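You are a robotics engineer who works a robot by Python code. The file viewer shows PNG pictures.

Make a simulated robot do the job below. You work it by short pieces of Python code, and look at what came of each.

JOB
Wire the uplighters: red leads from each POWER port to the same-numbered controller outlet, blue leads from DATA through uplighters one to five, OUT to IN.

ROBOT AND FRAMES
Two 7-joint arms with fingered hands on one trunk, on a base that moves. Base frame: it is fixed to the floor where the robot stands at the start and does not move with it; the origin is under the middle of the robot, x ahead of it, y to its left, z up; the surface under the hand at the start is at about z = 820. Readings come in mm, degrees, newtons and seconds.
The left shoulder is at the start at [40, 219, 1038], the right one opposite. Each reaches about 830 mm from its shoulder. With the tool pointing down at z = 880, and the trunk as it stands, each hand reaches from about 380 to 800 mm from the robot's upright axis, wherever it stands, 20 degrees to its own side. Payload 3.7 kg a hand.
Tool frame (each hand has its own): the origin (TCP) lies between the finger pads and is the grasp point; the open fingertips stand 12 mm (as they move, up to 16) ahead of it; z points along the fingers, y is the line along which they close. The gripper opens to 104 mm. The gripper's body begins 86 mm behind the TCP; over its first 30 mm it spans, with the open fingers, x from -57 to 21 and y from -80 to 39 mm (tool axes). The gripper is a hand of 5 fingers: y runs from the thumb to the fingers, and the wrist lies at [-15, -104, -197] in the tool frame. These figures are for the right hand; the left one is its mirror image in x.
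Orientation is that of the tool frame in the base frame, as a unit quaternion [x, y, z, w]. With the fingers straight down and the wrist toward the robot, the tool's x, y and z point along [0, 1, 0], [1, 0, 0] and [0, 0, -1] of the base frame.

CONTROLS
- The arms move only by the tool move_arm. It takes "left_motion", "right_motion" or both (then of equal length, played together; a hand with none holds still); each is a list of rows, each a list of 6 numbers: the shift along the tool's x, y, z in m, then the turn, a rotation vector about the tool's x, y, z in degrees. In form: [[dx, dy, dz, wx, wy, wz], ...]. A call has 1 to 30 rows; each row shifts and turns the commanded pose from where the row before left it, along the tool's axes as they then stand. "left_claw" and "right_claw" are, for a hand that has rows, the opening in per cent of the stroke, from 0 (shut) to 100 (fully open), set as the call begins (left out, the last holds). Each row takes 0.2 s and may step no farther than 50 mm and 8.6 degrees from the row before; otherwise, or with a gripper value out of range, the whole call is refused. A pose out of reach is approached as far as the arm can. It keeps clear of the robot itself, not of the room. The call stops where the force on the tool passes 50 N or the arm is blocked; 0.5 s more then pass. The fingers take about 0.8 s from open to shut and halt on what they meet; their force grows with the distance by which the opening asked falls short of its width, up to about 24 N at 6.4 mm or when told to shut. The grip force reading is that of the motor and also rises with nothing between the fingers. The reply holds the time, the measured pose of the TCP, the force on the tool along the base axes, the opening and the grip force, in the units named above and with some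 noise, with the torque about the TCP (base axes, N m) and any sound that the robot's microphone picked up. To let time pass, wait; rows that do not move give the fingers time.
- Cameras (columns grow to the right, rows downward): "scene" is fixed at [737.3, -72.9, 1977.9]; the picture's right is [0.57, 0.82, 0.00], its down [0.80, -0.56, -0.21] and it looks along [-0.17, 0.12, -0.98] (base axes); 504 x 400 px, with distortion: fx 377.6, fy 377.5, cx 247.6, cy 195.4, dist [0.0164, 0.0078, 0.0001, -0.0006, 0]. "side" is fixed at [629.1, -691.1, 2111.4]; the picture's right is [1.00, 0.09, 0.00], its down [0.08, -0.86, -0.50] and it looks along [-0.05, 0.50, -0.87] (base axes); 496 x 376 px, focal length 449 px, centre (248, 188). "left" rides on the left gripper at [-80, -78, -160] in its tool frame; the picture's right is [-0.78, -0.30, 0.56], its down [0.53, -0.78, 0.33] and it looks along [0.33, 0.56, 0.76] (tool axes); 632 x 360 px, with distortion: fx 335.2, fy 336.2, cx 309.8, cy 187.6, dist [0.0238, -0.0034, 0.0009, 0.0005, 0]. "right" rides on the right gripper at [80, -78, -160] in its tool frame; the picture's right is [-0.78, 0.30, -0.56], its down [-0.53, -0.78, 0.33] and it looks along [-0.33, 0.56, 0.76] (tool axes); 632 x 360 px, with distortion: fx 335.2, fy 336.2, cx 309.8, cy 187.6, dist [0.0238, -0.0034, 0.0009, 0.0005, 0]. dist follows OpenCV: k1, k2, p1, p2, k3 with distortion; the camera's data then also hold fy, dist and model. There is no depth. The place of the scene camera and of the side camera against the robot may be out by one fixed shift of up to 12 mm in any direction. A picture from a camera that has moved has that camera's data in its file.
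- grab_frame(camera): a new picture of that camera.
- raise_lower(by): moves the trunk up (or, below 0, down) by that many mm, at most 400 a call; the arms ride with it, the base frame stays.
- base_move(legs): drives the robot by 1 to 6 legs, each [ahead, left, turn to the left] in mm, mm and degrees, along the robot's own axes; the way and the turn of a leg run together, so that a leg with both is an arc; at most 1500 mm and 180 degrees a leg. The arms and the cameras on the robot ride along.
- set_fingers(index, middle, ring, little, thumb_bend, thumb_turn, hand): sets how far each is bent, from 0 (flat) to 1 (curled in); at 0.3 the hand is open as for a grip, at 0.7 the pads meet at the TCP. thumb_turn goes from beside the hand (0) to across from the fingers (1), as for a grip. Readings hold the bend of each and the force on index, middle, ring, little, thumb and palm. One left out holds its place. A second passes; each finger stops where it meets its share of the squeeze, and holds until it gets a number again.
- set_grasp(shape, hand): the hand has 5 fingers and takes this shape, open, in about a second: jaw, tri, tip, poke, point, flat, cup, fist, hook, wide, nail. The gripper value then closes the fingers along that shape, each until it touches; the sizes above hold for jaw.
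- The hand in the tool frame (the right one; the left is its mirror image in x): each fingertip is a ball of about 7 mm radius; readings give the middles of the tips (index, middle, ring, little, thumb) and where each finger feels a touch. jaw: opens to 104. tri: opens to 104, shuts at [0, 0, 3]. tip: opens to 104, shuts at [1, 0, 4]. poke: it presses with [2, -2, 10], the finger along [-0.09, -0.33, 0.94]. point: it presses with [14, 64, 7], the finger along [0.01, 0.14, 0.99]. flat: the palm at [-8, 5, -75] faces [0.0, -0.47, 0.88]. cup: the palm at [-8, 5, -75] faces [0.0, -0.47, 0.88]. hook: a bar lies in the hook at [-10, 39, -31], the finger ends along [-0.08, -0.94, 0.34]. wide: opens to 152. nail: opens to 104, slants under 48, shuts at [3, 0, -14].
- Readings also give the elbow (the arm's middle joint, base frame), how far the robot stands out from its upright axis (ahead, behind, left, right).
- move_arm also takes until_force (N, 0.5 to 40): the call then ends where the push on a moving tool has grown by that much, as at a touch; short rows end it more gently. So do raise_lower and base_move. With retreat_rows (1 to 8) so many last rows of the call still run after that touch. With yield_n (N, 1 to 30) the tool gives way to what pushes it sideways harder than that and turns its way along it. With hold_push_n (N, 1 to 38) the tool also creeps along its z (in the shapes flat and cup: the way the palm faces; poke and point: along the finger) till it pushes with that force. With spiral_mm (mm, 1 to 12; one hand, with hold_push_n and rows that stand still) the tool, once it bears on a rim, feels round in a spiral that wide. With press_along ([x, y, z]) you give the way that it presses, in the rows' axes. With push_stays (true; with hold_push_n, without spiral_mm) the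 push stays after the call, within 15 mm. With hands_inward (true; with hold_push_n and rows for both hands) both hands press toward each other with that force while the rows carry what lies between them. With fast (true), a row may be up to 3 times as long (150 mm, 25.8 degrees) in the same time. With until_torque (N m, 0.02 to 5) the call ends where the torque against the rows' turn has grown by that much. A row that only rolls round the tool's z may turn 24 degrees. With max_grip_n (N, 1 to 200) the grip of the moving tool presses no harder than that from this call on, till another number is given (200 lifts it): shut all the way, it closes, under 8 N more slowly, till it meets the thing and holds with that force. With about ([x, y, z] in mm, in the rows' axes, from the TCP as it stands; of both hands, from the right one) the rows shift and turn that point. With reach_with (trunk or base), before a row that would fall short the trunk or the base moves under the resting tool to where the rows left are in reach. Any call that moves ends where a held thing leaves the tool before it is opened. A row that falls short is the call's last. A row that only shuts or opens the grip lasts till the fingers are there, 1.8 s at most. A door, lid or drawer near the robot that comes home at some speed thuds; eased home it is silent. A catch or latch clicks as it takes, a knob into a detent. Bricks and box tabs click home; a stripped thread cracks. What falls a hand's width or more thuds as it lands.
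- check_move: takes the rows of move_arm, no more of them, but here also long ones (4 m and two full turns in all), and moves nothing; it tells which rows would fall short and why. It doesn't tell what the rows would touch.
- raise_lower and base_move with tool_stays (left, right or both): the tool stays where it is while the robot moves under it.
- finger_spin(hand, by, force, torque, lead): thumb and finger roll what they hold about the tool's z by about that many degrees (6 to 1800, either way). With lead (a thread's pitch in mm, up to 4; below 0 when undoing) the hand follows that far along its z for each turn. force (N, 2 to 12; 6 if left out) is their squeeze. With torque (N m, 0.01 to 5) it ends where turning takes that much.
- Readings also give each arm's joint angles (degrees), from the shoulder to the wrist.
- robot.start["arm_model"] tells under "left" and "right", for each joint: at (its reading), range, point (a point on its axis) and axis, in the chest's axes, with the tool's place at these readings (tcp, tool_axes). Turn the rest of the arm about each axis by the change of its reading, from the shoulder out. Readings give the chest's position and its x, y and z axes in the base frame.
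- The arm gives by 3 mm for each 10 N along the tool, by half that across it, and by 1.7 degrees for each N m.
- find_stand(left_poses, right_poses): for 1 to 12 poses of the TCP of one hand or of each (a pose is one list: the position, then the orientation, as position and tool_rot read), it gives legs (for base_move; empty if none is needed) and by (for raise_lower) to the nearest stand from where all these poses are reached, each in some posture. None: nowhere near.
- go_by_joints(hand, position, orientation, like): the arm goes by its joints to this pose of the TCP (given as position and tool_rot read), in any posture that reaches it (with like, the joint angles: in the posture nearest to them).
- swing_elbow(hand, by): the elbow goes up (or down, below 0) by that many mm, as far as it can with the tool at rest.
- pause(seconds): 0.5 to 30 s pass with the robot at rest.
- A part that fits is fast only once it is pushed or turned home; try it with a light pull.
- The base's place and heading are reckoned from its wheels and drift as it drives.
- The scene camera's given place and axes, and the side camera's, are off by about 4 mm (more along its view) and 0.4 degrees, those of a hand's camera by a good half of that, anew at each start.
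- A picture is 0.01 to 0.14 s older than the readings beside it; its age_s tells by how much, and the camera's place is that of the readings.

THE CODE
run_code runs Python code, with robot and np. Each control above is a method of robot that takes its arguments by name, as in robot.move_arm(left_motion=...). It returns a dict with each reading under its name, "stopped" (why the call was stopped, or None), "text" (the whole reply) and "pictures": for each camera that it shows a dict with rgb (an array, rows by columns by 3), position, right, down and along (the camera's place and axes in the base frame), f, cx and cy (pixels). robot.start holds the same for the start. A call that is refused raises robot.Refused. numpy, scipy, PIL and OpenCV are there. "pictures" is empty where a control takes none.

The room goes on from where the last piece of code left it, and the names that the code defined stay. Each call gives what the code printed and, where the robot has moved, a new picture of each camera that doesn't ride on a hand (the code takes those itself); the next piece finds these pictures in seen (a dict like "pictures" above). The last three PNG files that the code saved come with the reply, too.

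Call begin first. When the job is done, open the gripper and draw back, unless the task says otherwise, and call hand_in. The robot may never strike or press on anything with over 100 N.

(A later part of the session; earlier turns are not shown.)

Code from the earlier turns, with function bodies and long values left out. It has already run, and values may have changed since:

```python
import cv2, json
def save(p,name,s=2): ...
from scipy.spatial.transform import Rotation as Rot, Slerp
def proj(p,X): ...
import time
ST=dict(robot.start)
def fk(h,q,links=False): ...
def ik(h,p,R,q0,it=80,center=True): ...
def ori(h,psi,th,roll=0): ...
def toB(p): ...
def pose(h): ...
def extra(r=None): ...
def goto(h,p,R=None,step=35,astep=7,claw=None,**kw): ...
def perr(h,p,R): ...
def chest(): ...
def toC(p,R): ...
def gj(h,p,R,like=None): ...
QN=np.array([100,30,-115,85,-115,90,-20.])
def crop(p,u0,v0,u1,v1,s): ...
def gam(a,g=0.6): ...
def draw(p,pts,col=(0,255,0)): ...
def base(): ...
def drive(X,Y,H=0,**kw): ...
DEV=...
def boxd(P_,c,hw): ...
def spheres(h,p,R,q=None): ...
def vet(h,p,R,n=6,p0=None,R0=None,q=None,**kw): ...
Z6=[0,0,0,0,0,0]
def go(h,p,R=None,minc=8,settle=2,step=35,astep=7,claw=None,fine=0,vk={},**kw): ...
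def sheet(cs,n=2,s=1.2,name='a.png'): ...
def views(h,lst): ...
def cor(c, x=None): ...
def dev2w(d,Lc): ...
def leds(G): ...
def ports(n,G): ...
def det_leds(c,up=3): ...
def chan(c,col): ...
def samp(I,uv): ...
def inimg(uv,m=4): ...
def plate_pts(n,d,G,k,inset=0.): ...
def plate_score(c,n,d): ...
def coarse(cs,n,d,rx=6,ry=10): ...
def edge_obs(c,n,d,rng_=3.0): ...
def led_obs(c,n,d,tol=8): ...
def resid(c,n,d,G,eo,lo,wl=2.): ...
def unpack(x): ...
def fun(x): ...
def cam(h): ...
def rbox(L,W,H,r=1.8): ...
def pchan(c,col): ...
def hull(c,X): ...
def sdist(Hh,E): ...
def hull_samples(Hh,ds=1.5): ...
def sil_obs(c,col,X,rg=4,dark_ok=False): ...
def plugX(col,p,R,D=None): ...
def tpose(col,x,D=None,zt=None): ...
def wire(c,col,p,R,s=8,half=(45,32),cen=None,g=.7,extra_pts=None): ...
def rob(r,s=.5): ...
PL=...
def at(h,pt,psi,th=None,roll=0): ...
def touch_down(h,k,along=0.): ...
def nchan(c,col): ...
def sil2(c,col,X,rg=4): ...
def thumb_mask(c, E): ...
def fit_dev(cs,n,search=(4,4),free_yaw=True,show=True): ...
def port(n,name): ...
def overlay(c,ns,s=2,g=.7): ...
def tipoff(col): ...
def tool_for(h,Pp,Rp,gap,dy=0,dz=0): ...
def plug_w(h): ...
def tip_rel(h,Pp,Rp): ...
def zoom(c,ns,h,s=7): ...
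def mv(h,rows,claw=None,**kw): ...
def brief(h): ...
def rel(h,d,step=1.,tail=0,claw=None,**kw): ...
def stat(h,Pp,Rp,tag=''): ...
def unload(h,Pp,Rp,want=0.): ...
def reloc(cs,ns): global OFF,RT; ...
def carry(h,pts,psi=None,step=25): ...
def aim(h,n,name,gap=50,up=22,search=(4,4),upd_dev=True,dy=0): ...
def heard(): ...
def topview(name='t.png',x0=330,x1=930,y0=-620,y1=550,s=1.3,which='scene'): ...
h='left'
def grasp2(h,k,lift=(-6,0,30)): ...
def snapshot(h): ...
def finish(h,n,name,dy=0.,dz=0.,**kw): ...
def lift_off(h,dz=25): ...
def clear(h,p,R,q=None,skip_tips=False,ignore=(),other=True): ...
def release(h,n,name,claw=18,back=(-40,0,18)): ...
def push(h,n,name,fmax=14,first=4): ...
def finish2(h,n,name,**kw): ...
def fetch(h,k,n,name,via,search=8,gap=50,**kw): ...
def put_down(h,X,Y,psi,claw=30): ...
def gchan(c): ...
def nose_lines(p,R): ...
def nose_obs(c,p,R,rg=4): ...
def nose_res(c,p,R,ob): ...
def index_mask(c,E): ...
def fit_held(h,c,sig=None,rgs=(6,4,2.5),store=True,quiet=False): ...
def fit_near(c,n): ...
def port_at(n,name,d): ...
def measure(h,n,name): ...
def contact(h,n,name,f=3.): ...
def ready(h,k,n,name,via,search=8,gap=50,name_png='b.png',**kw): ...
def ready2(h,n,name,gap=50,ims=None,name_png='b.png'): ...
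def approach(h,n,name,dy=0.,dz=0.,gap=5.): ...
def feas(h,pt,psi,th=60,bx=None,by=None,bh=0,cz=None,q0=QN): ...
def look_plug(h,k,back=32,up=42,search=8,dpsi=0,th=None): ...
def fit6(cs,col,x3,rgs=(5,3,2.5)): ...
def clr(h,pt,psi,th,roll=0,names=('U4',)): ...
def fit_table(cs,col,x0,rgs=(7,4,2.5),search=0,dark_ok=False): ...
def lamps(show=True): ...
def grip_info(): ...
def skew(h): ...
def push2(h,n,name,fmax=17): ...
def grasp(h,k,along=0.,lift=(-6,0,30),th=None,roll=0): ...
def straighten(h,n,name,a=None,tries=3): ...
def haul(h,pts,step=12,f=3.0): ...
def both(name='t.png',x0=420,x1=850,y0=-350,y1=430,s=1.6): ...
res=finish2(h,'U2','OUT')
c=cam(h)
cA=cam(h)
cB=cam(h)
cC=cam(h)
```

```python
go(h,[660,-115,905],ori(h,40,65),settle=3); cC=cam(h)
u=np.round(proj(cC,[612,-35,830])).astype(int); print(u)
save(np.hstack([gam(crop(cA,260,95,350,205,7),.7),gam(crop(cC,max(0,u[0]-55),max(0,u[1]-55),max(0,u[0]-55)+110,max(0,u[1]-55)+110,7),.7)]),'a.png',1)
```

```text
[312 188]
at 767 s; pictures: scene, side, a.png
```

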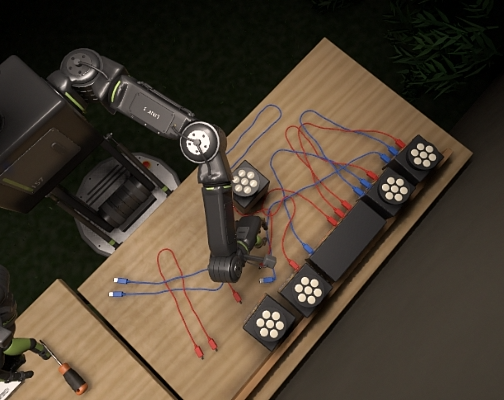

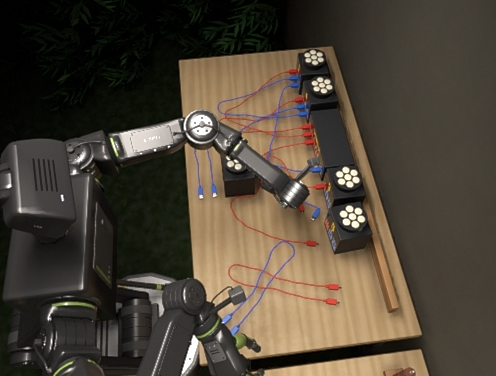

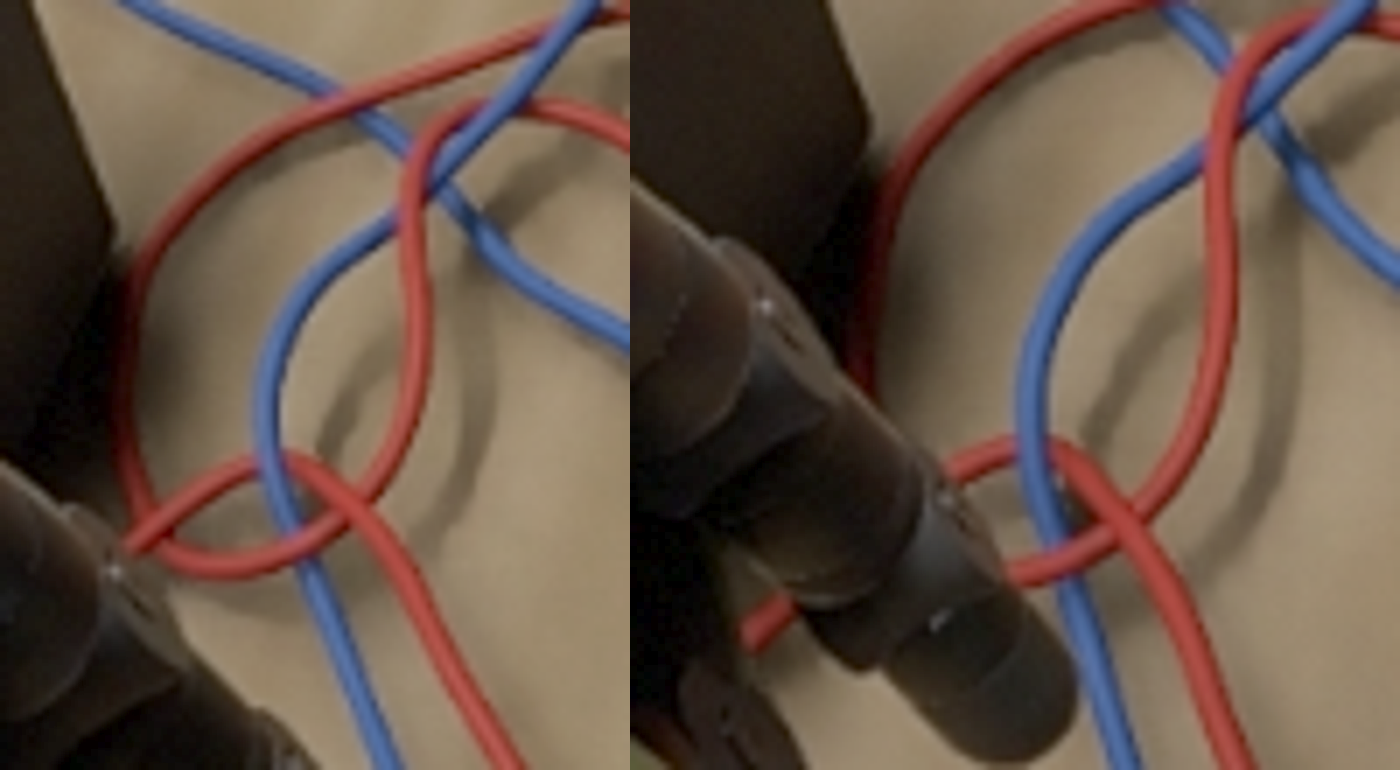

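```python
x,n_,cost=fit_table([cA,cB],'r',[710,-173,-88],search=8); print(x,n_,cost); PL['RD1'][1:]=list(x)
x2,n_,cost=fit_table([cB],'b',[753,-202,-130],search=8); print(x2,n_,cost); PL['BD2'][1:]=list(x2)
sheet([wire(cA,'r',*tpose('r',x),6,(40,36)),wire(cB,'r',*tpose('r',x),6,(40,36)),wire(cB,'b',*tpose('b',x2),6,(40,36))],3,1)
for by in(-370,-300,-230,-160,-90):
    print(by,[feas('left',[x[0],x[1],829],x[2],th,78,by)[0] for th in(55,60,70)],feas('left',[780,21,855],0,60,78,by)[0],[feas('right',[x2[0],x2[1],829],x2[2]+180,th,78,by)[0] for th in(65,75)],feas('right',[710,-210,835],120,70,78,by)[0])
print(clr('left',[x[0],x[1],829],x[2],60,names=('U3','U4','U5','C')),[clr('right',[x2[0],x2[1],829],x2[2]+180,th,names=('U3','U4','U5','C')) for th in(60,70,80)])
```

```text
[ 712.2 -170.8  -87.8] 95 0.06
[ 754.7 -197.7 -122.3] 35 0.53
-370 [0, None, 43] 34 [None, None] None
-300 [6, 50, 44] 35 [8, None] None
-230 [47, 43, 39] 35 [23, 15] None
-160 [38, 37, 37] 28 [29, 29] None
-90 [33, 31, 26] 14 [27, 35] None
4 [-6, -6, -4]
at 767 s; pictures: a.png
```

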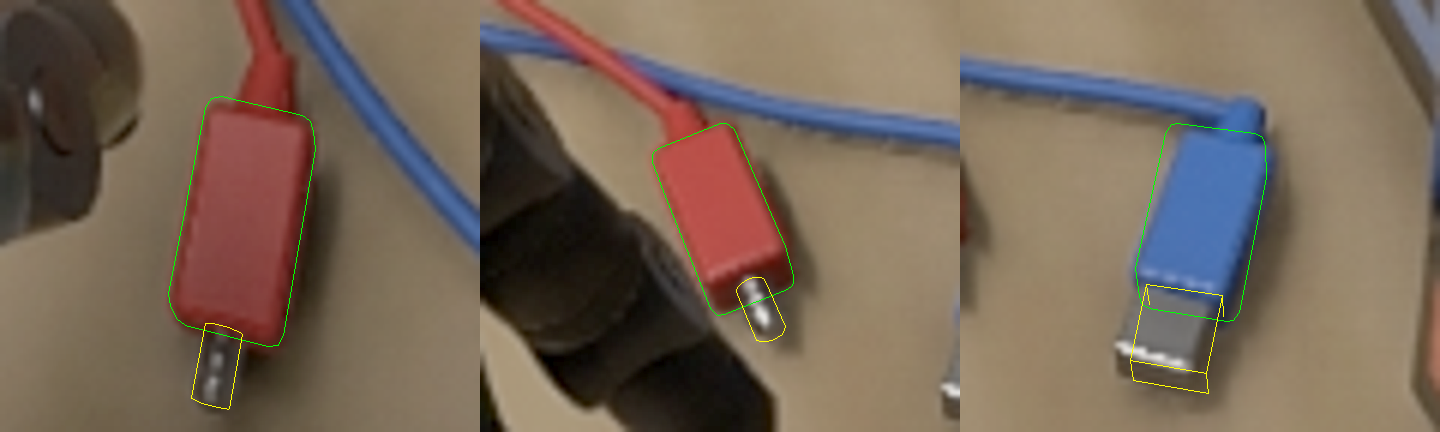

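```python
go(h,[700,-200,960],ori(h,0,60),settle=0)
drive(78,-235)
go(h,[715,-130,935],ori(h,0,50),settle=3); c=cam(h); reloc([c],['U3','C'])
print([clr('left',[x[0],x[1],829],x[2],th,names=('U3','U4','U5','C')) for th in(60,64,68,72)])
go(h,[712,-150,930],ori(h,-60,66),settle=0)
c,w=look_plug(h,'RD1',back=25,up=62,th=68,dpsi=5); save(w,'a.png',.8); save(gam(c['rgb'],.7),'b.png',1.3)
```

```text
drive [  75.6 -233.5   -0.5] None []
reloc [ 0.8 -1.3 -0.1] [('U3', 45, 7), ('C', 57, 0)] 0.44
[4, 11, 20, 28]
RD1 fit [ 713.8 -171.6  -87.4] n 70 cost 0.02 shift [ 1.6 -0.8  0.4]
at 777 s; pictures: scene, side, a.png, b.png
```

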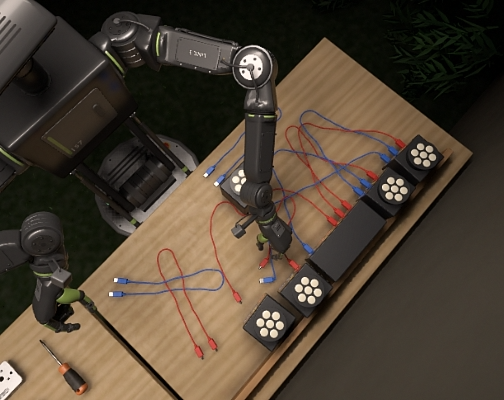

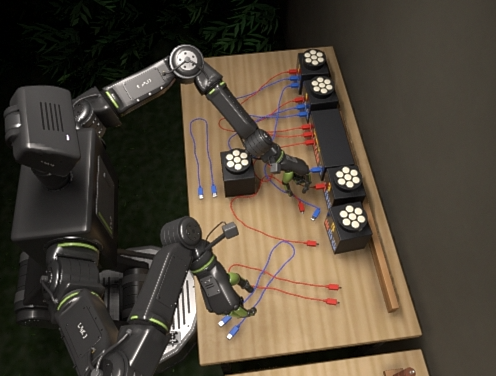

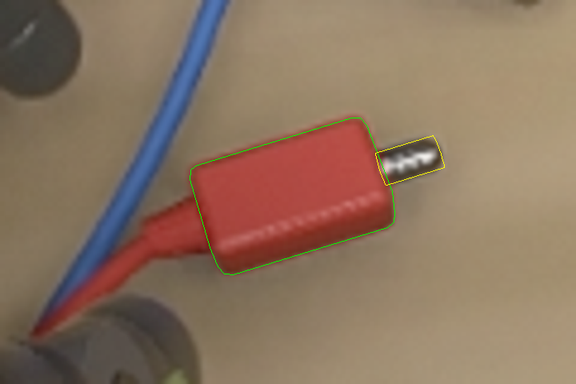

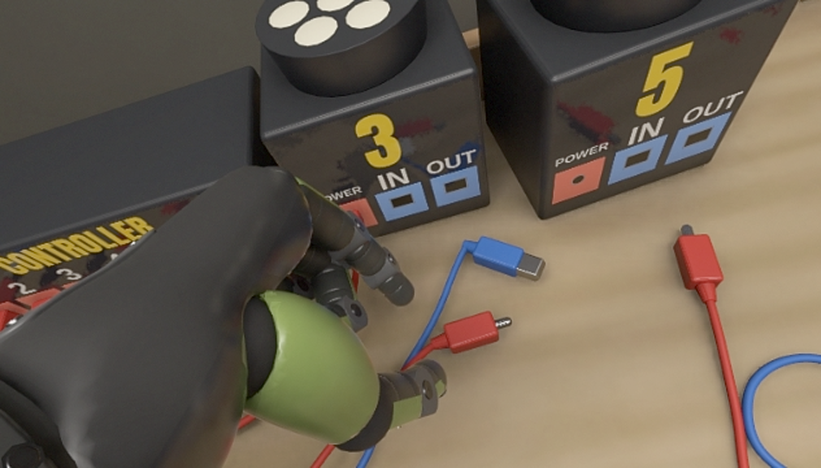

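```python
mv(h,[Z6]*3,24)
c,w0=grasp(h,'RD1',along=1,lift=(0,0,36),th=66)
haul(h,[(715,-140,905,-60),(722,-60,910,-20),(720,10,900,0)],step=18)
ready2(h,'C','4',gap=58,ims=[w0]); both('t.png',420,830,-350,130,1.5)
```

```text
>> stopped in row 10 (force) 
touch: pinch [ 0.6  0.4 10.1] [None, None, None, None, [6.0, -21.5, 11.8]]
closed F [-0.4  0.4  2.3]
l t 785.7 p [ 713.8 -170.4  867.5] F [-0.2  0.1  0.2] w 4.8 ff [12.8, 0.1, 0.1, 0.0, 12.9, 0.0] q [  96   24 -124   78 -115   25  -90]
[[-1.2, 3.7, 4.7], None, None, None, [-0.4, -10.7, 3.3]]
held fit [-0.3 -0.7  0.  -0.   0.1 -2.9] n 70 0 cost 0.019
l t 796.0 p [717.3  12.3 905.3] F [-0.5 -0.2 -0.1] w 4.9 ff [12.8, 0.1, 0.0, 0.0, 12.5, 0.1] q [  96   21 -118   71 -115   86  -24]
held fit [ 1.2  0.4  0.  -0.1  0.  -2.6] n 59 0 cost 0.027
C fit [796.6  34.   -0.4] shift [ 0.4  3.2 -0. ] dz -0.04 edges 79 leds 0 cost 0.07
  seen: tip [-12.9  -0.5   2.2] ang [ 0.3 -0.2  0.2] dev shift [0. 0.] 0
  seen: tip [-6.9 -0.6  2.5] ang [ 0.2 -0.2  0.2] dev shift [0. 0.] 0
  seen: tip [-6.   1.1  0.4] ang [ 0.2 -0.2  0.6] dev shift [0. 0.] 0
  seen: tip [-6.9 -0.3  0.3] ang [ 0.3 -0.3  1.6] dev shift [0. 0.] 0
  >> stopped in row 9 (force) 
first tip [0.7 2.  1.7] F [-0.7 -0.7 -1. ] ff [14.9, 0.0, 0.1, 0.0, 15.3, 0.1] w 3.8
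  seen: tip [-0.5  1.1  1.7] ang [ 0.2 -0.3  0.9] dev shift [0. 0.] 0
at 805 s; pictures: scene, side, b.png, t.png
```

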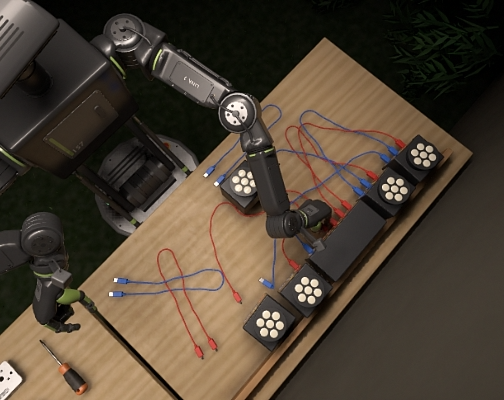

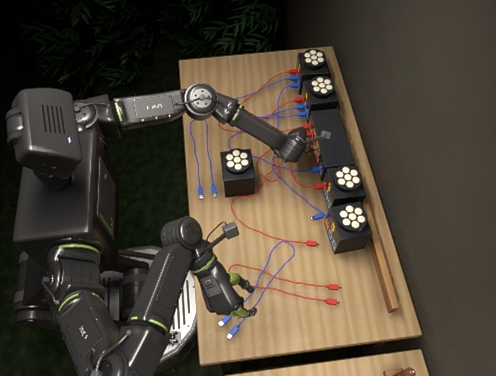

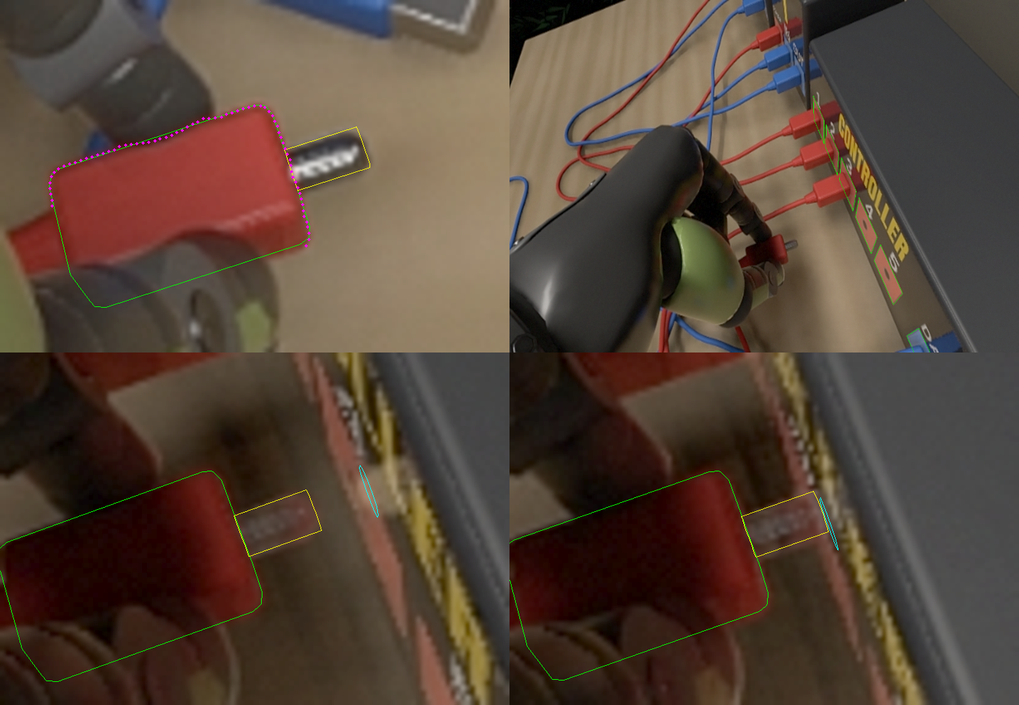

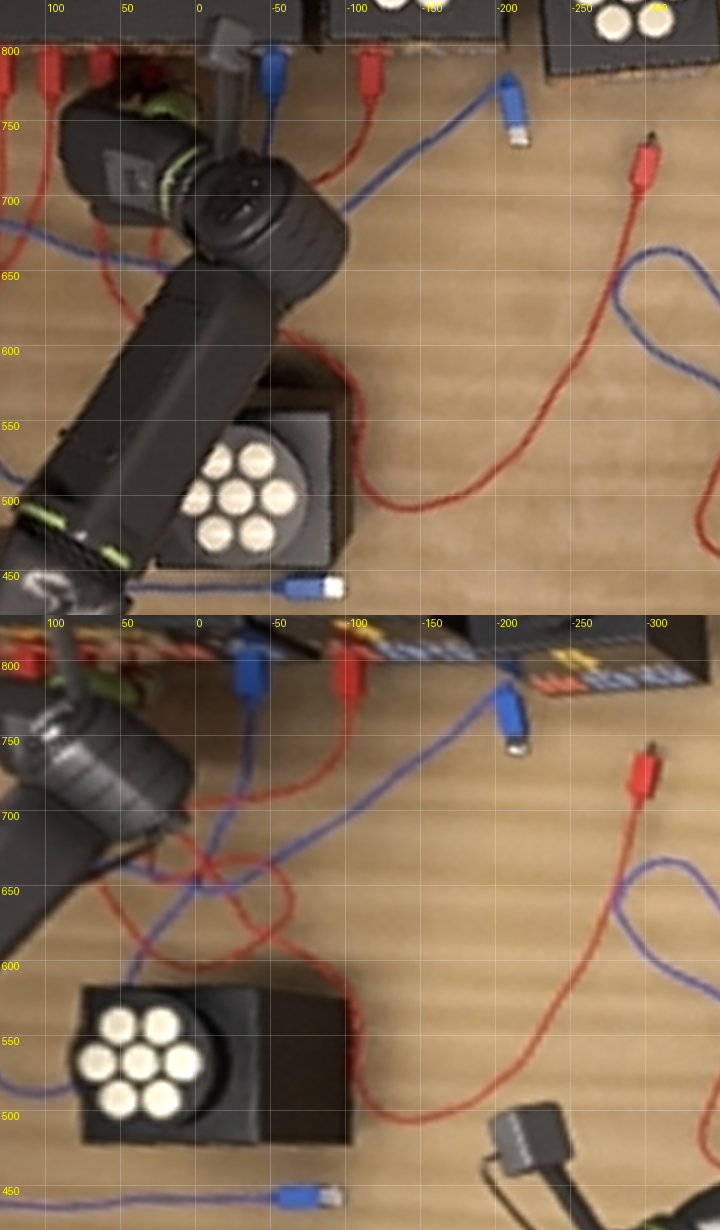

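```python
Pp,Rp=port('C','4')
rel(h,Rp@[-3,-1.0,-.9],step=1.5,tail=2); t,a,w0=measure(h,'C','4')
t,a,w1=contact(h,'C','4',3.2)
sheet([w0,w1],2,1)
```

```text
seen: tip [-2.3  0.4  0.1] ang [ 0.4 -0.2  0.8] dev shift [0. 0.] 0
  >> stopped in row 6 (force) 
first tip [ 0.9  0.6 -0.2] F [-2.9  0.1  0.4] ff [19.8, 0.0, 0.0, 0.0, 19.6, 0.0] w 3.7
  seen: tip [ 2.   0.2 -0.1] ang [ 0.4 -0.3  1.2] dev shift [0. 0.] 0
at 808 s; pictures: scene, side, a.png
```

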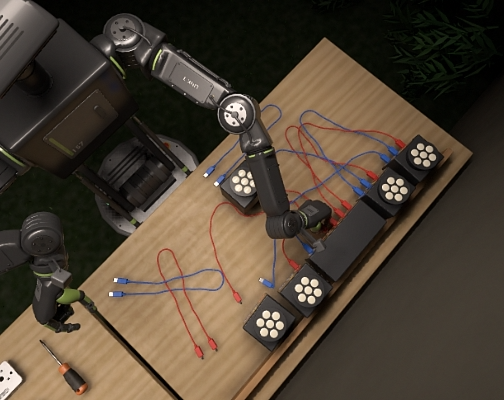

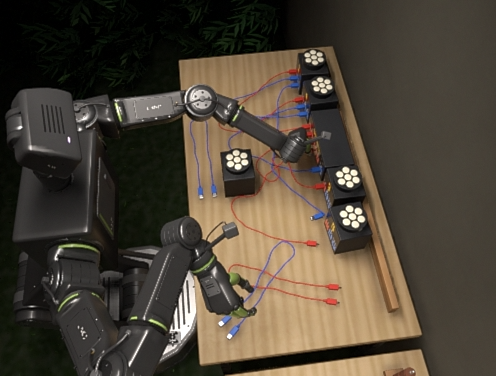

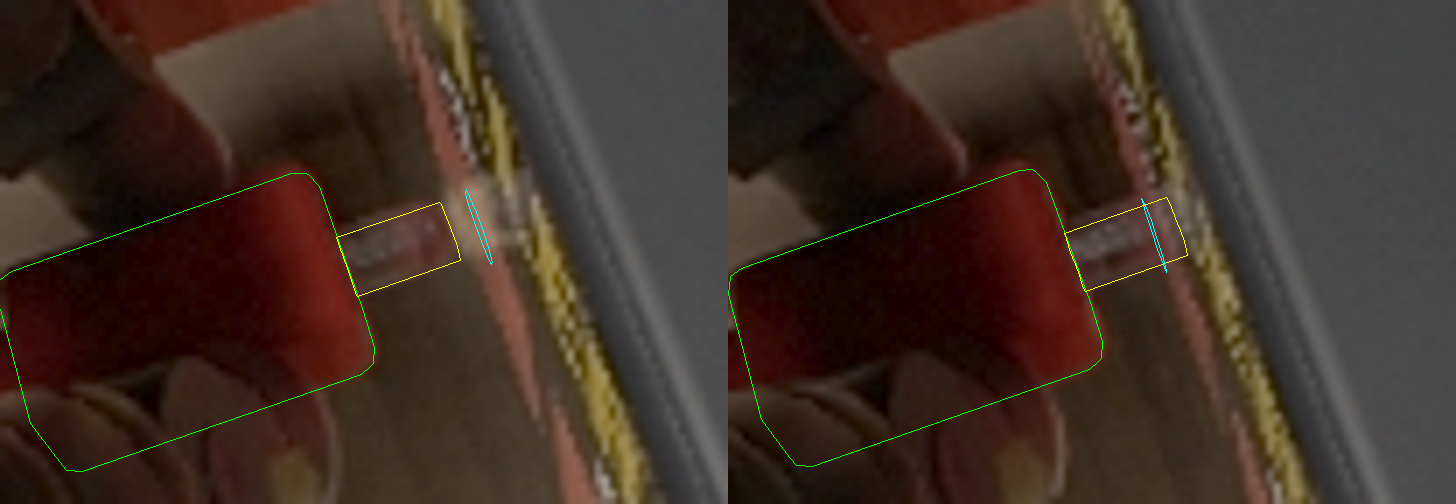

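```python
res=finish2(h,'C','4')
if res=='snap':
    lift_off(h); go(h,[700,-230,930],ori(h,-20,60),settle=0); go(h,[700,-260,910],ori(h,-20,55),settle=3); cB=cam(h)
    x2,n_,cost=fit_table([cB],'b',[755,-211,-168],search=10); print(x2,n_,cost); PL['BD2'][1:]=list(x2)
    save(np.hstack([wire(cB,'b',*tpose('b',x2),6,(60,60)),gam(crop(cB,0,0,632,360,2),.7)]),'b.png',.75)
```

```text
>>  ['heard: snap']
3.7/-1.8:[-5.4 -0.2  0.8]k-1.4 4.1/0.7:[-7.6  0.9  1.4]k-1.9 6.0/1.3:[-8.6  0.7  1.5]k-1.9 7.0/-0.4:[-10.8   0.7   1. ]k-1.8 7.1/-0.3:[-11.2  -0.5   2.4]k-1.8 7.1/-0.2:[-12.1  -0.6   1. ]k-1.8 8.2/0.7:[-12.   -1.2   3.4]k-1.0 10.1/-1.0:[-11.4  -0.5   3.8]k-1.0S
RESULT snap
l t 821.5 p [779.3  22.4 856.7] F [ 0.5 -3.6  3.2] w 21.4 ff [5.0, 0.0, 0.0, 0.0, 0.0, 0.1] q [  86   11 -118   41 -116   76  -37]
C fit [796.7  32.4  -0.5] shift [ 0.1 -1.6 -0.1] dz -0.02 edges 67 leds 0 cost 0.05
[ 763.5 -211.8 -170.9] 29 0.45
at 828 s; pictures: scene, side, a.png, b.png
```

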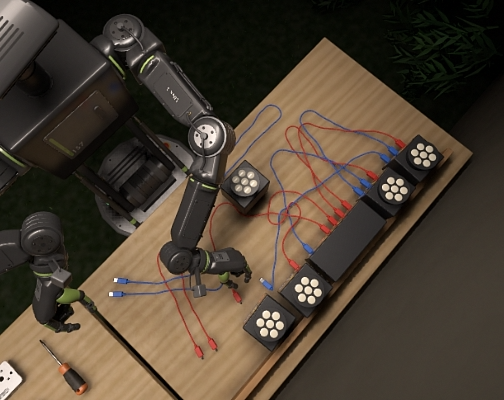

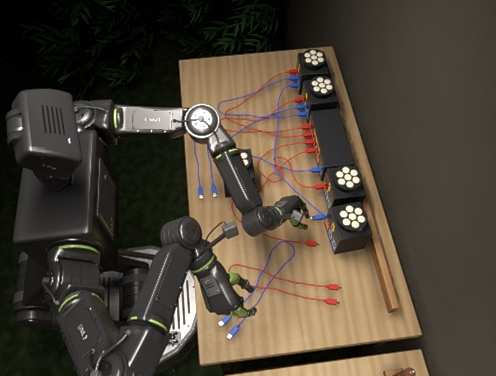

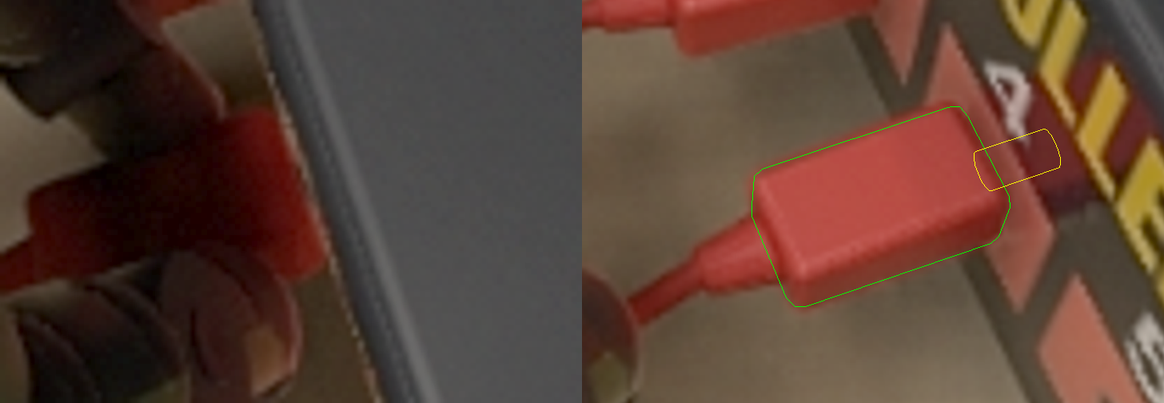

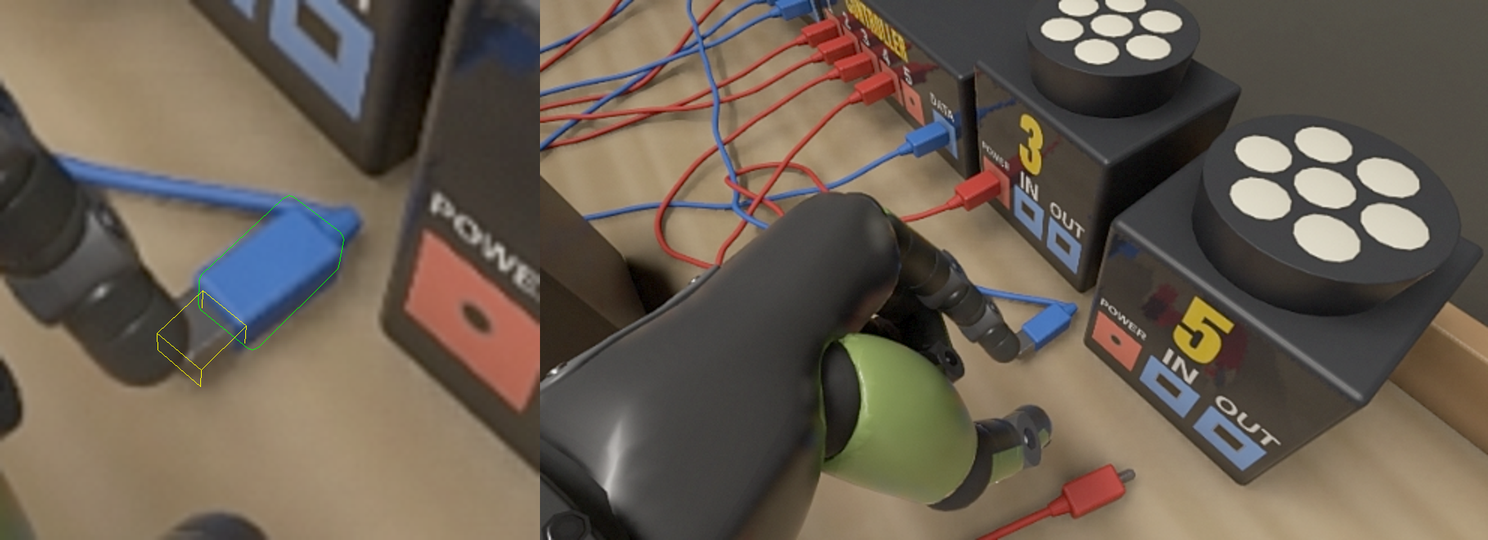

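```python
POKE=np.array([2,-2,10.]); PDIR=np.array([-.09,-.33,.94]); PDIR/=np.linalg.norm(PDIR)
def poke_pose(Q,az,lean=0.):
    # az: heading of the way from the wrist to the finger; lean: the wrist raised by that many degrees
    R0=ori('right',az+90,90); v=R0@PDIR; ax=np.cross(v,[0,0,-1.]); ang=np.arcsin(np.linalg.norm(ax)); ax/=np.linalg.norm(ax)
    R=Rot.from_rotvec(ax*(ang-np.radians(lean))).as_matrix()@R0
    return np.array(Q,float)-R@POKE,R
def arm_sph(hh,p,R,q,c):
    Pw,r=spheres(hh,p,R); pts=fk(hh,q,True)[2]+c
    ex=[pts[3]+(pts[5]-pts[3])*t for t in(0,.2,.4,.6,.8)]+[pts[1]+(pts[3]-pts[1])*t for t in(.4,.7)]
    return np.vstack([Pw,ex]),np.r_[r,[62,55,50,46,45,55,55]]
out=[]; t0=time.time()
for cz in(1100,1160):
 for bx in(-60,0):
  for by in(-180,-260,-340):
    c=np.array([bx+2,by,cz],float); Ls=[]; ml=99
    for pt in([458,-83,855],[458,-15,855],[400,-49,878]):
        p,R=at('left',pt,0,60); q,e,ea,m=ik('left',p-c,R,QN,50); ml=min(ml,m if e<1 else -1); Ls.append(arm_sph('left',p,R,q,c))
    if ml<5: continue
    for az in(40,60,80,100,120):
      for lean in(0,12):
        p,R=poke_pose([525,-49,956],az,lean); q,e,ea,m=ik('right',p-c,R,[100,20,-90,70,-110,80,-120],60)
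        if e>1 or ea>.5: continue
        A,ra=arm_sph('right',p,R,q,c); d=min((np.linalg.norm(A[:,None]-B[None],axis=2)-ra[:,None]-rb[None]).min() for B,rb in Ls)
        out.append((round(min(m,ml,d/2)),cz,bx,by,az,lean,round(ml),round(m),round(d),np.round(q).astype(int)))
print(time.time()-t0)
for o in sorted(out,key=lambda o:-o[0])[:10]: print(o)
for bx in(-60,0,70):
    print(bx,[(by,feas('left',[393,-72,829],-90,60,bx,by)[0]) for by in(-100,-180,-260,-340)])
```

```text
3.4251620769500732
(3, 1100, 0, -260, 60, 12, 10, 3, 7, array([  95,   -4,  -89,   64,  -91,   49, -169]))
(1, 1160, 0, -260, 60, 12, 14, 4, 1, array([  91,   -4,  -94,   64,  -94,   42, -168]))
(0, 1100, 0, -180, 60, 12, 19, 3, 0, array([  95,   10,  -88,   78,  -92,   49, -169]))
(-2, 1160, 0, -180, 60, 12, 18, 4, -5, array([  92,   10,  -95,   79,  -94,   41, -168]))
(-3, 1100, -60, -180, 40, 12, 19, 25, -6, array([ 100,    4,  -97,   69,  -99,   47, -147]))
(-3, 1100, -60, -260, 40, 12, 17, 12, -6, array([  98,  -11,  -95,   50,  -98,   49, -151]))
(-3, 1100, 0, -340, 40, 12, 5, 0, -6, array([  99,  -23,  -95,   47, -102,   51, -141]))
(-3, 1160, -60, -180, 40, 12, 19, 27, -6, array([  95,    4, -102,   69, -104,   41, -143]))
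(-3, 1160, -60, -260, 40, 12, 17, 12, -6, array([  93,  -11,  -99,   51, -103,   43, -148]))
(-3, 1160, 0, -340, 40, 12, 10, 0, -6, array([  93,  -23,  -99,   48, -109,   47, -137]))
-60 [(-100, 10), (-180, 19), (-260, 28), (-340, 35)]
0 [(-100, 2), (-180, 12), (-260, 17), (-340, 24)]
70 [(-100, None), (-180, 3), (-260, 6), (-340, 14)]
at 828 s; pictures: none, as the robot has not moved
```

```python
out=[]; t0=time.time()
for cz in(1100,1160):
 for bx in(-40,30):
  for by in(-120,-200,-280):
    c=np.array([bx+2,by,cz],float); Ls=[]; ml=99
    for pt in([458,-83,855],[458,-15,855],[400,-49,878]):
        p,R=at('left',pt,0,60); q,e,ea,m=ik('left',p-c,R,QN,50); ml=min(ml,m if e<1 else -1); Ls.append(arm_sph('left',p,R,q,c))
    if ml<5: continue
    for az in(70,90,110,130,150):
      for lean in(-12,0,15):
       for seed in([95,0,-90,64,-91,49,-169],[95,0,-90,64,89,-49,11],[95,0,-90,64,-20,30,150],[60,10,-40,70,60,-50,0]):
        p,R=poke_pose([530,-49,956],az,lean); q,e,ea,m=ik('right',p-c,R,seed,45)
        if e>1 or ea>.5: continue
        A,ra=arm_sph('right',p,R,q,c); d=min((np.linalg.norm(A[:,None]-B[None],axis=2)-ra[:,None]-rb[None]).min() for B,rb in Ls)
        out.append((round(min(m,ml,d/2)),cz,bx,by,az,lean,round(ml),round(m),round(d),np.round(q).astype(int)))
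print(time.time()-t0)
for o in sorted(out,key=lambda o:-o[0])[:14]: print(o)
```

```text
12.579490661621094
(17, 1100, 30, -120, 110, -12, 17, 23, 47, array([ 73,   3, -47,  45, 115, -92, -67]))
(17, 1100, 30, -120, 110, -12, 17, 32, 50, array([ 85,   9, -85,  45, -29,  81, 103]))
(17, 1100, 30, -120, 110, -12, 17, 23, 46, array([ 72,   3, -46,  45, 114, -92, -67]))
(17, 1100, 30, -120, 110, 0, 17, 27, 41, array([ 78,   5, -56,  51, 113, -88, -63]))
(17, 1100, 30, -120, 110, 0, 17, 32, 41, array([ 91,   9, -88,  51, -36,  77, 108]))
(17, 1100, 30, -120, 110, 0, 17, 26, 41, array([ 77,   5, -55,  51, 112, -89, -63]))
(17, 1100, 30, -120, 110, 15, 17, 28, 40, array([ 85,   5, -67,  57, 109, -85, -58]))
(17, 1100, 30, -120, 110, 15, 17, 31, 40, array([ 97,   8, -92,  57, -46,  74, 115]))
(17, 1100, 30, -120, 110, 15, 17, 28, 40, array([ 84,   5, -65,  57, 108, -86, -58]))
(17, 1100, 30, -120, 130, 15, 17, 18, 45, array([ 96,  -5, -92,  34, -43,  95,  92]))
(17, 1160, 30, -120, 110, -12, 17, 24, 44, array([ 68,   3, -48,  42, 113, -91, -74]))
(17, 1160, 30, -120, 110, -12, 17, 31, 50, array([ 79,   8, -84,  42, -32,  80,  97]))
(17, 1160, 30, -120, 110, -12, 17, 24, 42, array([ 68,   2, -47,  42, 112, -91, -74]))
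(17, 1160, 30, -120, 110, 0, 17, 28, 41, array([ 72,   5, -57,  50, 110, -86, -68]))
at 828 s; pictures: none, as the robot has not moved
```

```python
PL.update({'BC1':['b',438,-74,-90],'BC2':['b',394,-74,-90]})
go(h,[640,-20,1060],ori(h,0,55),settle=0)
drive(-45,-235)
go(h,[420,60,1040],ori(h,-10,55),settle=0)
go(h,[385,-10,945],ori(h,-20,45),settle=3); cA=cam(h)
go(h,[385,-60,900],ori(h,-10,45),settle=3); cB=cam(h)
d=fit_dev([cA,cB],'U4',(8,10)); 
sheet([overlay(cA,['U4'],2),overlay(cB,['U4'],2)],1,.8,'b.png')
```

```text
drive [ -41.6 -231.3   -0.3] None []
U4 fit [473.6 -47.1  -0.3] shift [ 2.1  1.9 -0.3] dz 0.21 edges 120 leds 14 cost 0.24
at 837 s; pictures: scene, side, b.png
```

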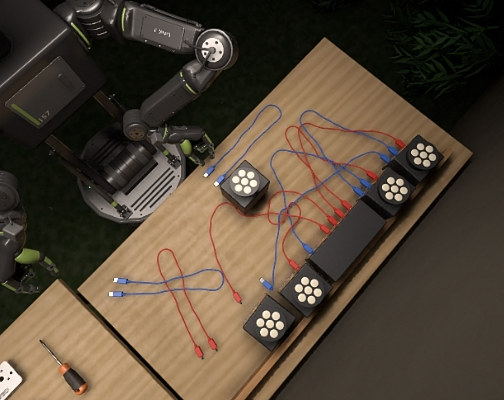

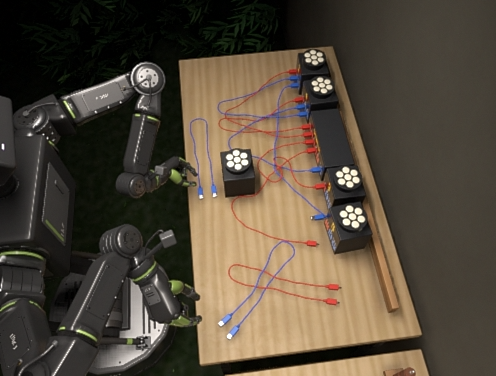

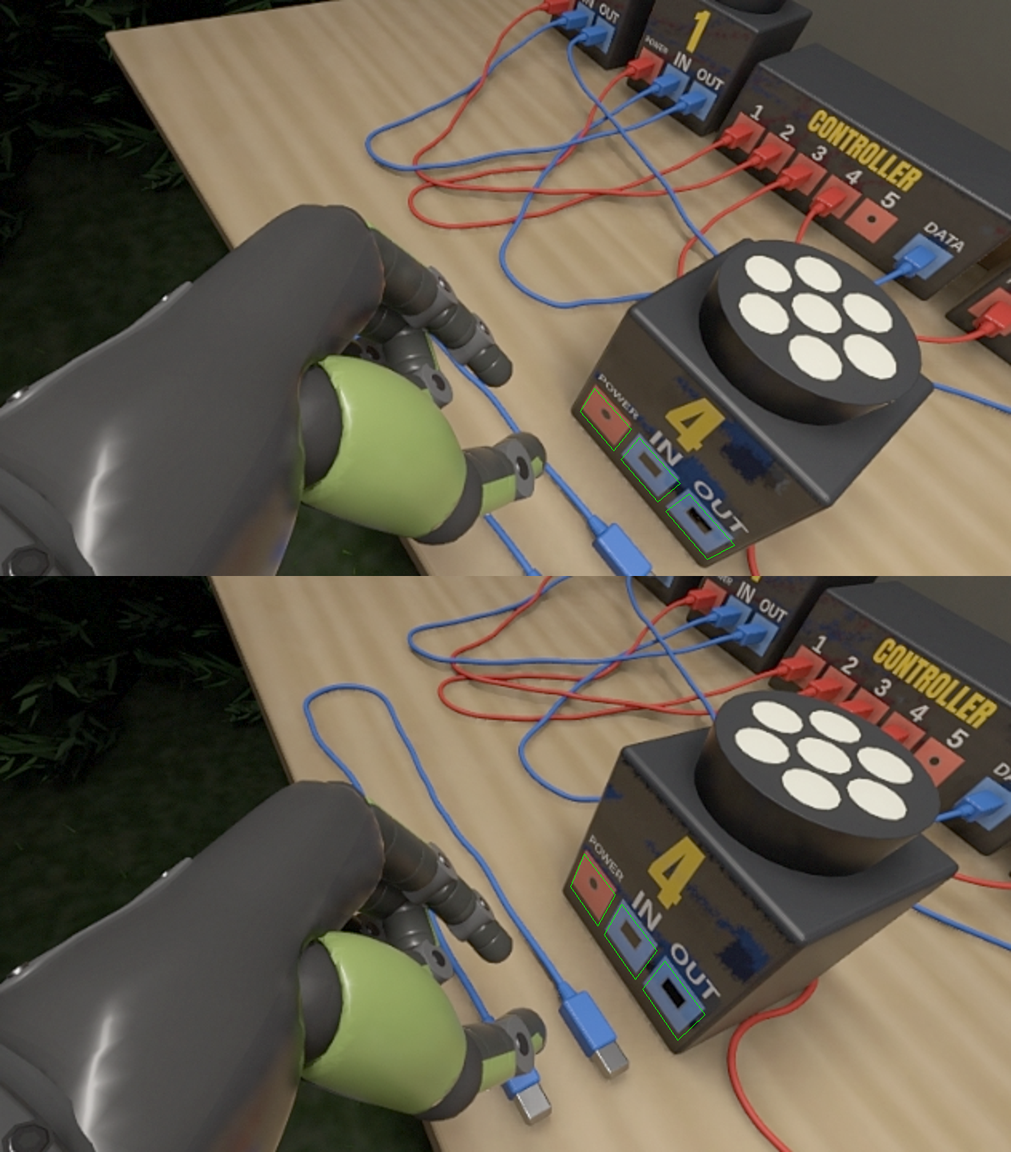

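```python
DEV['U4']=[471.8,-49.,0.]; reloc([cA,cB],['U4'])
go(h,[385,-50,915],ori(h,-60,55),settle=0)
c,w=look_plug(h,'BC2',back=28,up=46,search=8)
x,n_,cost=fit_table([c],'b',PL['BC1'][1:],search=8); print('BC1',x,n_,cost); PL['BC1'][1:]=list(x)
c,w0=grasp(h,'BC2',lift=(0,0,26))
print([feas(h,[X,Y,829],ps)[0] for X,Y,ps in[(405,-200,-75),(410,-215,-60),(420,-230,-50)]])
sheet([cv2.resize(w,(728,504)),w0],2,.7,'a.png')
```

```text
reloc [ 2.   1.9 -0.2] [('U4', 60, 7), ('U4', 59, 7)] 0.26
Traceback (most recent call last):
  File "code104", line 3, in <module>
    go(h,[385,-50,915],ori(h,-60,55),settle=0)
    ~~^^^^^^^^^^^^^^^^^^^^^^^^^^^^^^^^^^^^^^^^
  File "code11", line 50, in go
    if w[0]<minc or E>3: raise RuntimeError(f'vet failed {w} ikerr {E} margin {MG} q {q}')
                         ^^^^^^^^^^^^^^^^^^^^^^^^^^^^^^^^^^^^^^^^^^^^^^^^^^^^^^^^^^^^^^^^^
RuntimeError: vet failed (52.9, 'U4', 2) ikerr 11.7 margin 0 q [  61.    70.5  -82.6  138.7 -158.6   64.7  -55.5]
at 837 s; pictures: none, as the robot has not moved
```

```python
import inspect
print(base(), pose('left'), pose('right'))
print(PL)
```

```text
(np.float64(-42.689016546258834), np.float64(-235.1354285529165), np.float64(-0.04585375095018662)) (array([382. , -64.4, 899.1]), array([[-0.7,  0.2,  0.7],
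       [ 0.1,  1. , -0.1],
       [-0.7,  0. , -0.7]])) (array([ 379.3, -534.4, 1128.5]), array([[ 0.8,  0. ,  0.6],
       [ 0. , -1. ,  0. ],
       [ 0.6, -0. , -0.8]]))
{'RA1': ['r', np.float64(667.5798866509266), np.float64(431.9406327409916), np.float64(36.39759674373233)], 'RA2': ['r', 634.8, 465.5, 70.5], 'BA1': ['b', np.float64(701.5502800705705), np.float64(388.3191847070666), np.float64(1.277853532430293)], 'BA2': ['b', np.float64(727.2976688473022), np.float64(163.90246404312583), np.float64(9.624410464717444)], 'BB1': ['b', np.float64(718.8082035132958), np.float64(213.25440040212646), np.float64(-6.978827012736778)], 'BB2': ['b', np.float64(707.4496242686091), np.float64(170.98440963844018), np.float64(-1.9123199585273711)], 'RB1': ['r', np.float64(728.4446115602012), np.float64(71.14371089157096), np.float64(-29.455500048678285)], 'RB2': ['r', np.float64(706.6412431231446), np.float64(33.04366142121924), np.float64(-30.632928772470347)], 'RC1': ['r', np.float64(729.946821806179), np.float64(46.017841918613215), np.float64(22.09840399209037)], 'RC2': ['r', np.float64(645.3276845458115), np.float64(-121.10205759891919), np.float64(48.859236354610076)], 'BD1': ['b', np.float64(719.6019354854657), np.float64(295.9729648252354), np.float64(37.55104050186211)], 'BD2': ['b', np.float64(763.51218430554), np.float64(-211.75023096605776), np.float64(-170.90790003288413)], 'RD1': ['r', np.float64(713.7994737924757), np.float64(-171.58299638175424), np.float64(-87.4051310708753)], 'RD2': ['r', 719, -302, -12], 'RE1': ['r', 756, -444, -13], 'RE2': ['r', 742, -486, -13], 'BC1': ['b', 438, -74, -90], 'BC2': ['b', 394, -74, -90]}
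at 837 s; pictures: none, as the robot has not moved
```

```python
both('t.png',330,900,-620,330,1.3)
```

```text
at 837 s; pictures: t.png
```

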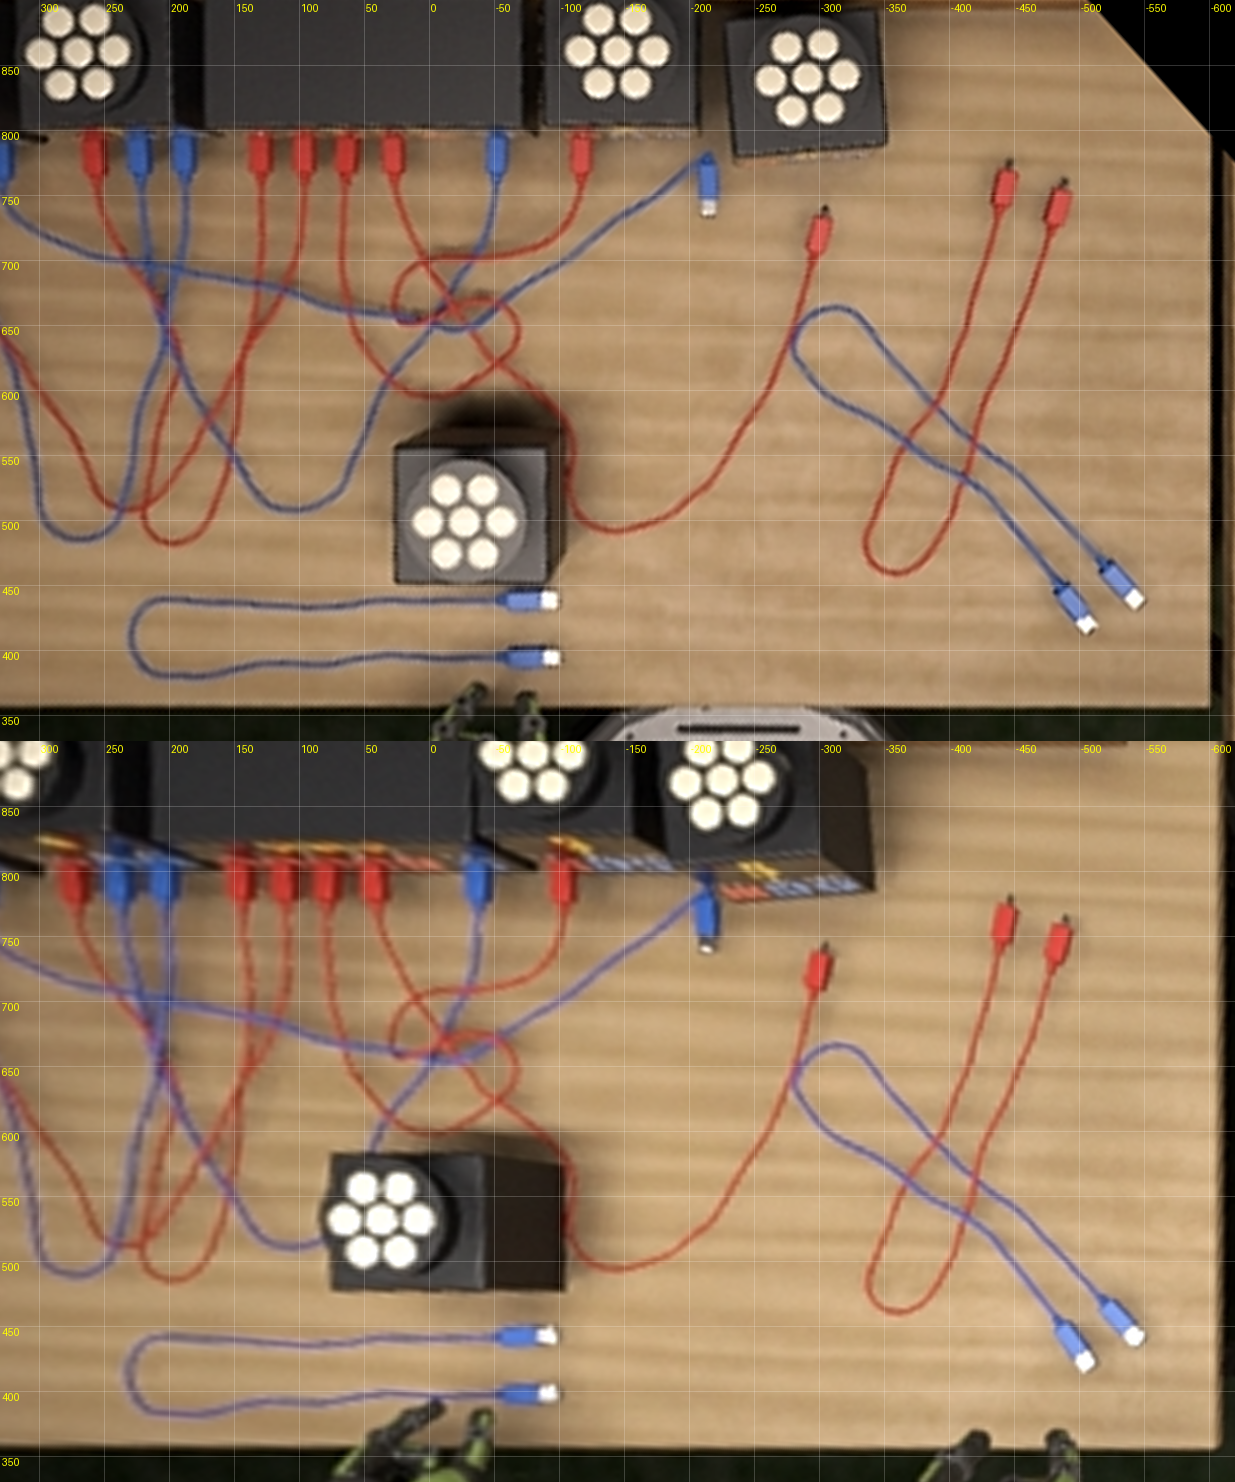

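```python
h='left'
for bx,by in [(-60,-340),(-100,-340),(-100,-280),(-130,-240),(-60,-380),(-20,-380)]:
    print((bx,by),[feas(h,pt,psi,60,bx,by)[0] for pt,psi in [([394,-74,828],-90),([390,-42,862],-90),([375,-190,850],-90),([405,-235,828],-50),([450,-74,828],0),([420,-74,828],-90),([400,-49,853],0),([455,-49,853],0)]])
for X in (438,430,424,418):
    print(X,[[clr(h,[X,-74,828],-90,th,ro) for ro in (-20,-10,0,10,20)] for th in (45,60,75)])
print(ST[h+'_joint angles'],ST['right_joint angles'],chest())
save(np.hstack([cam('scene')['rgb'][:376],cam('side')['rgb']]),'a.png',1.6)
```

```text
(-60, -340) [35, 26, 21, 3, 22, 37, 17, 22]
(-100, -340) [35, 22, 29, 5, 26, None, 21, 26]
(-100, -280) [38, 37, 21, 11, 24, 44, 20, 24]
(-130, -240) [37, 41, 21, 16, 25, 43, 21, 25]
(-60, -380) [20, 8, 23, None, 23, None, 19, 23]
(-20, -380) [25, 7, 16, None, 20, 22, 15, 20]
438 [[-26, -18, -9, -5, -1], [-30, -20, -9, -5, 0], [-32, -20, -9, -5, 1]]
430 [[-18, -10, -1, 3, 7], [-22, -12, -1, 3, 8], [-24, -12, -1, 3, 9]]
424 [[-12, -4, 5, 9, 13], [-16, -6, 5, 9, 14], [-18, -6, 5, 9, 15]]
418 [[-6, 2, 11, 15, 19], [-10, 0, 11, 15, 20], [-12, 0, 11, 15, 21]]
[91.7, 27.0, -124.7, 132.6, -142.2, 112.9, 27.1] [140.4, 52.5, -118.8, 132.7, -101.8, 107.7, -11.7] (array([ -40.1, -239.3, 1162.3]), array([[ 1.,  0.,  0.],
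       [-0.,  1., -0.],
       [-0.,  0.,  1.]]))
at 837 s; pictures: a.png
```

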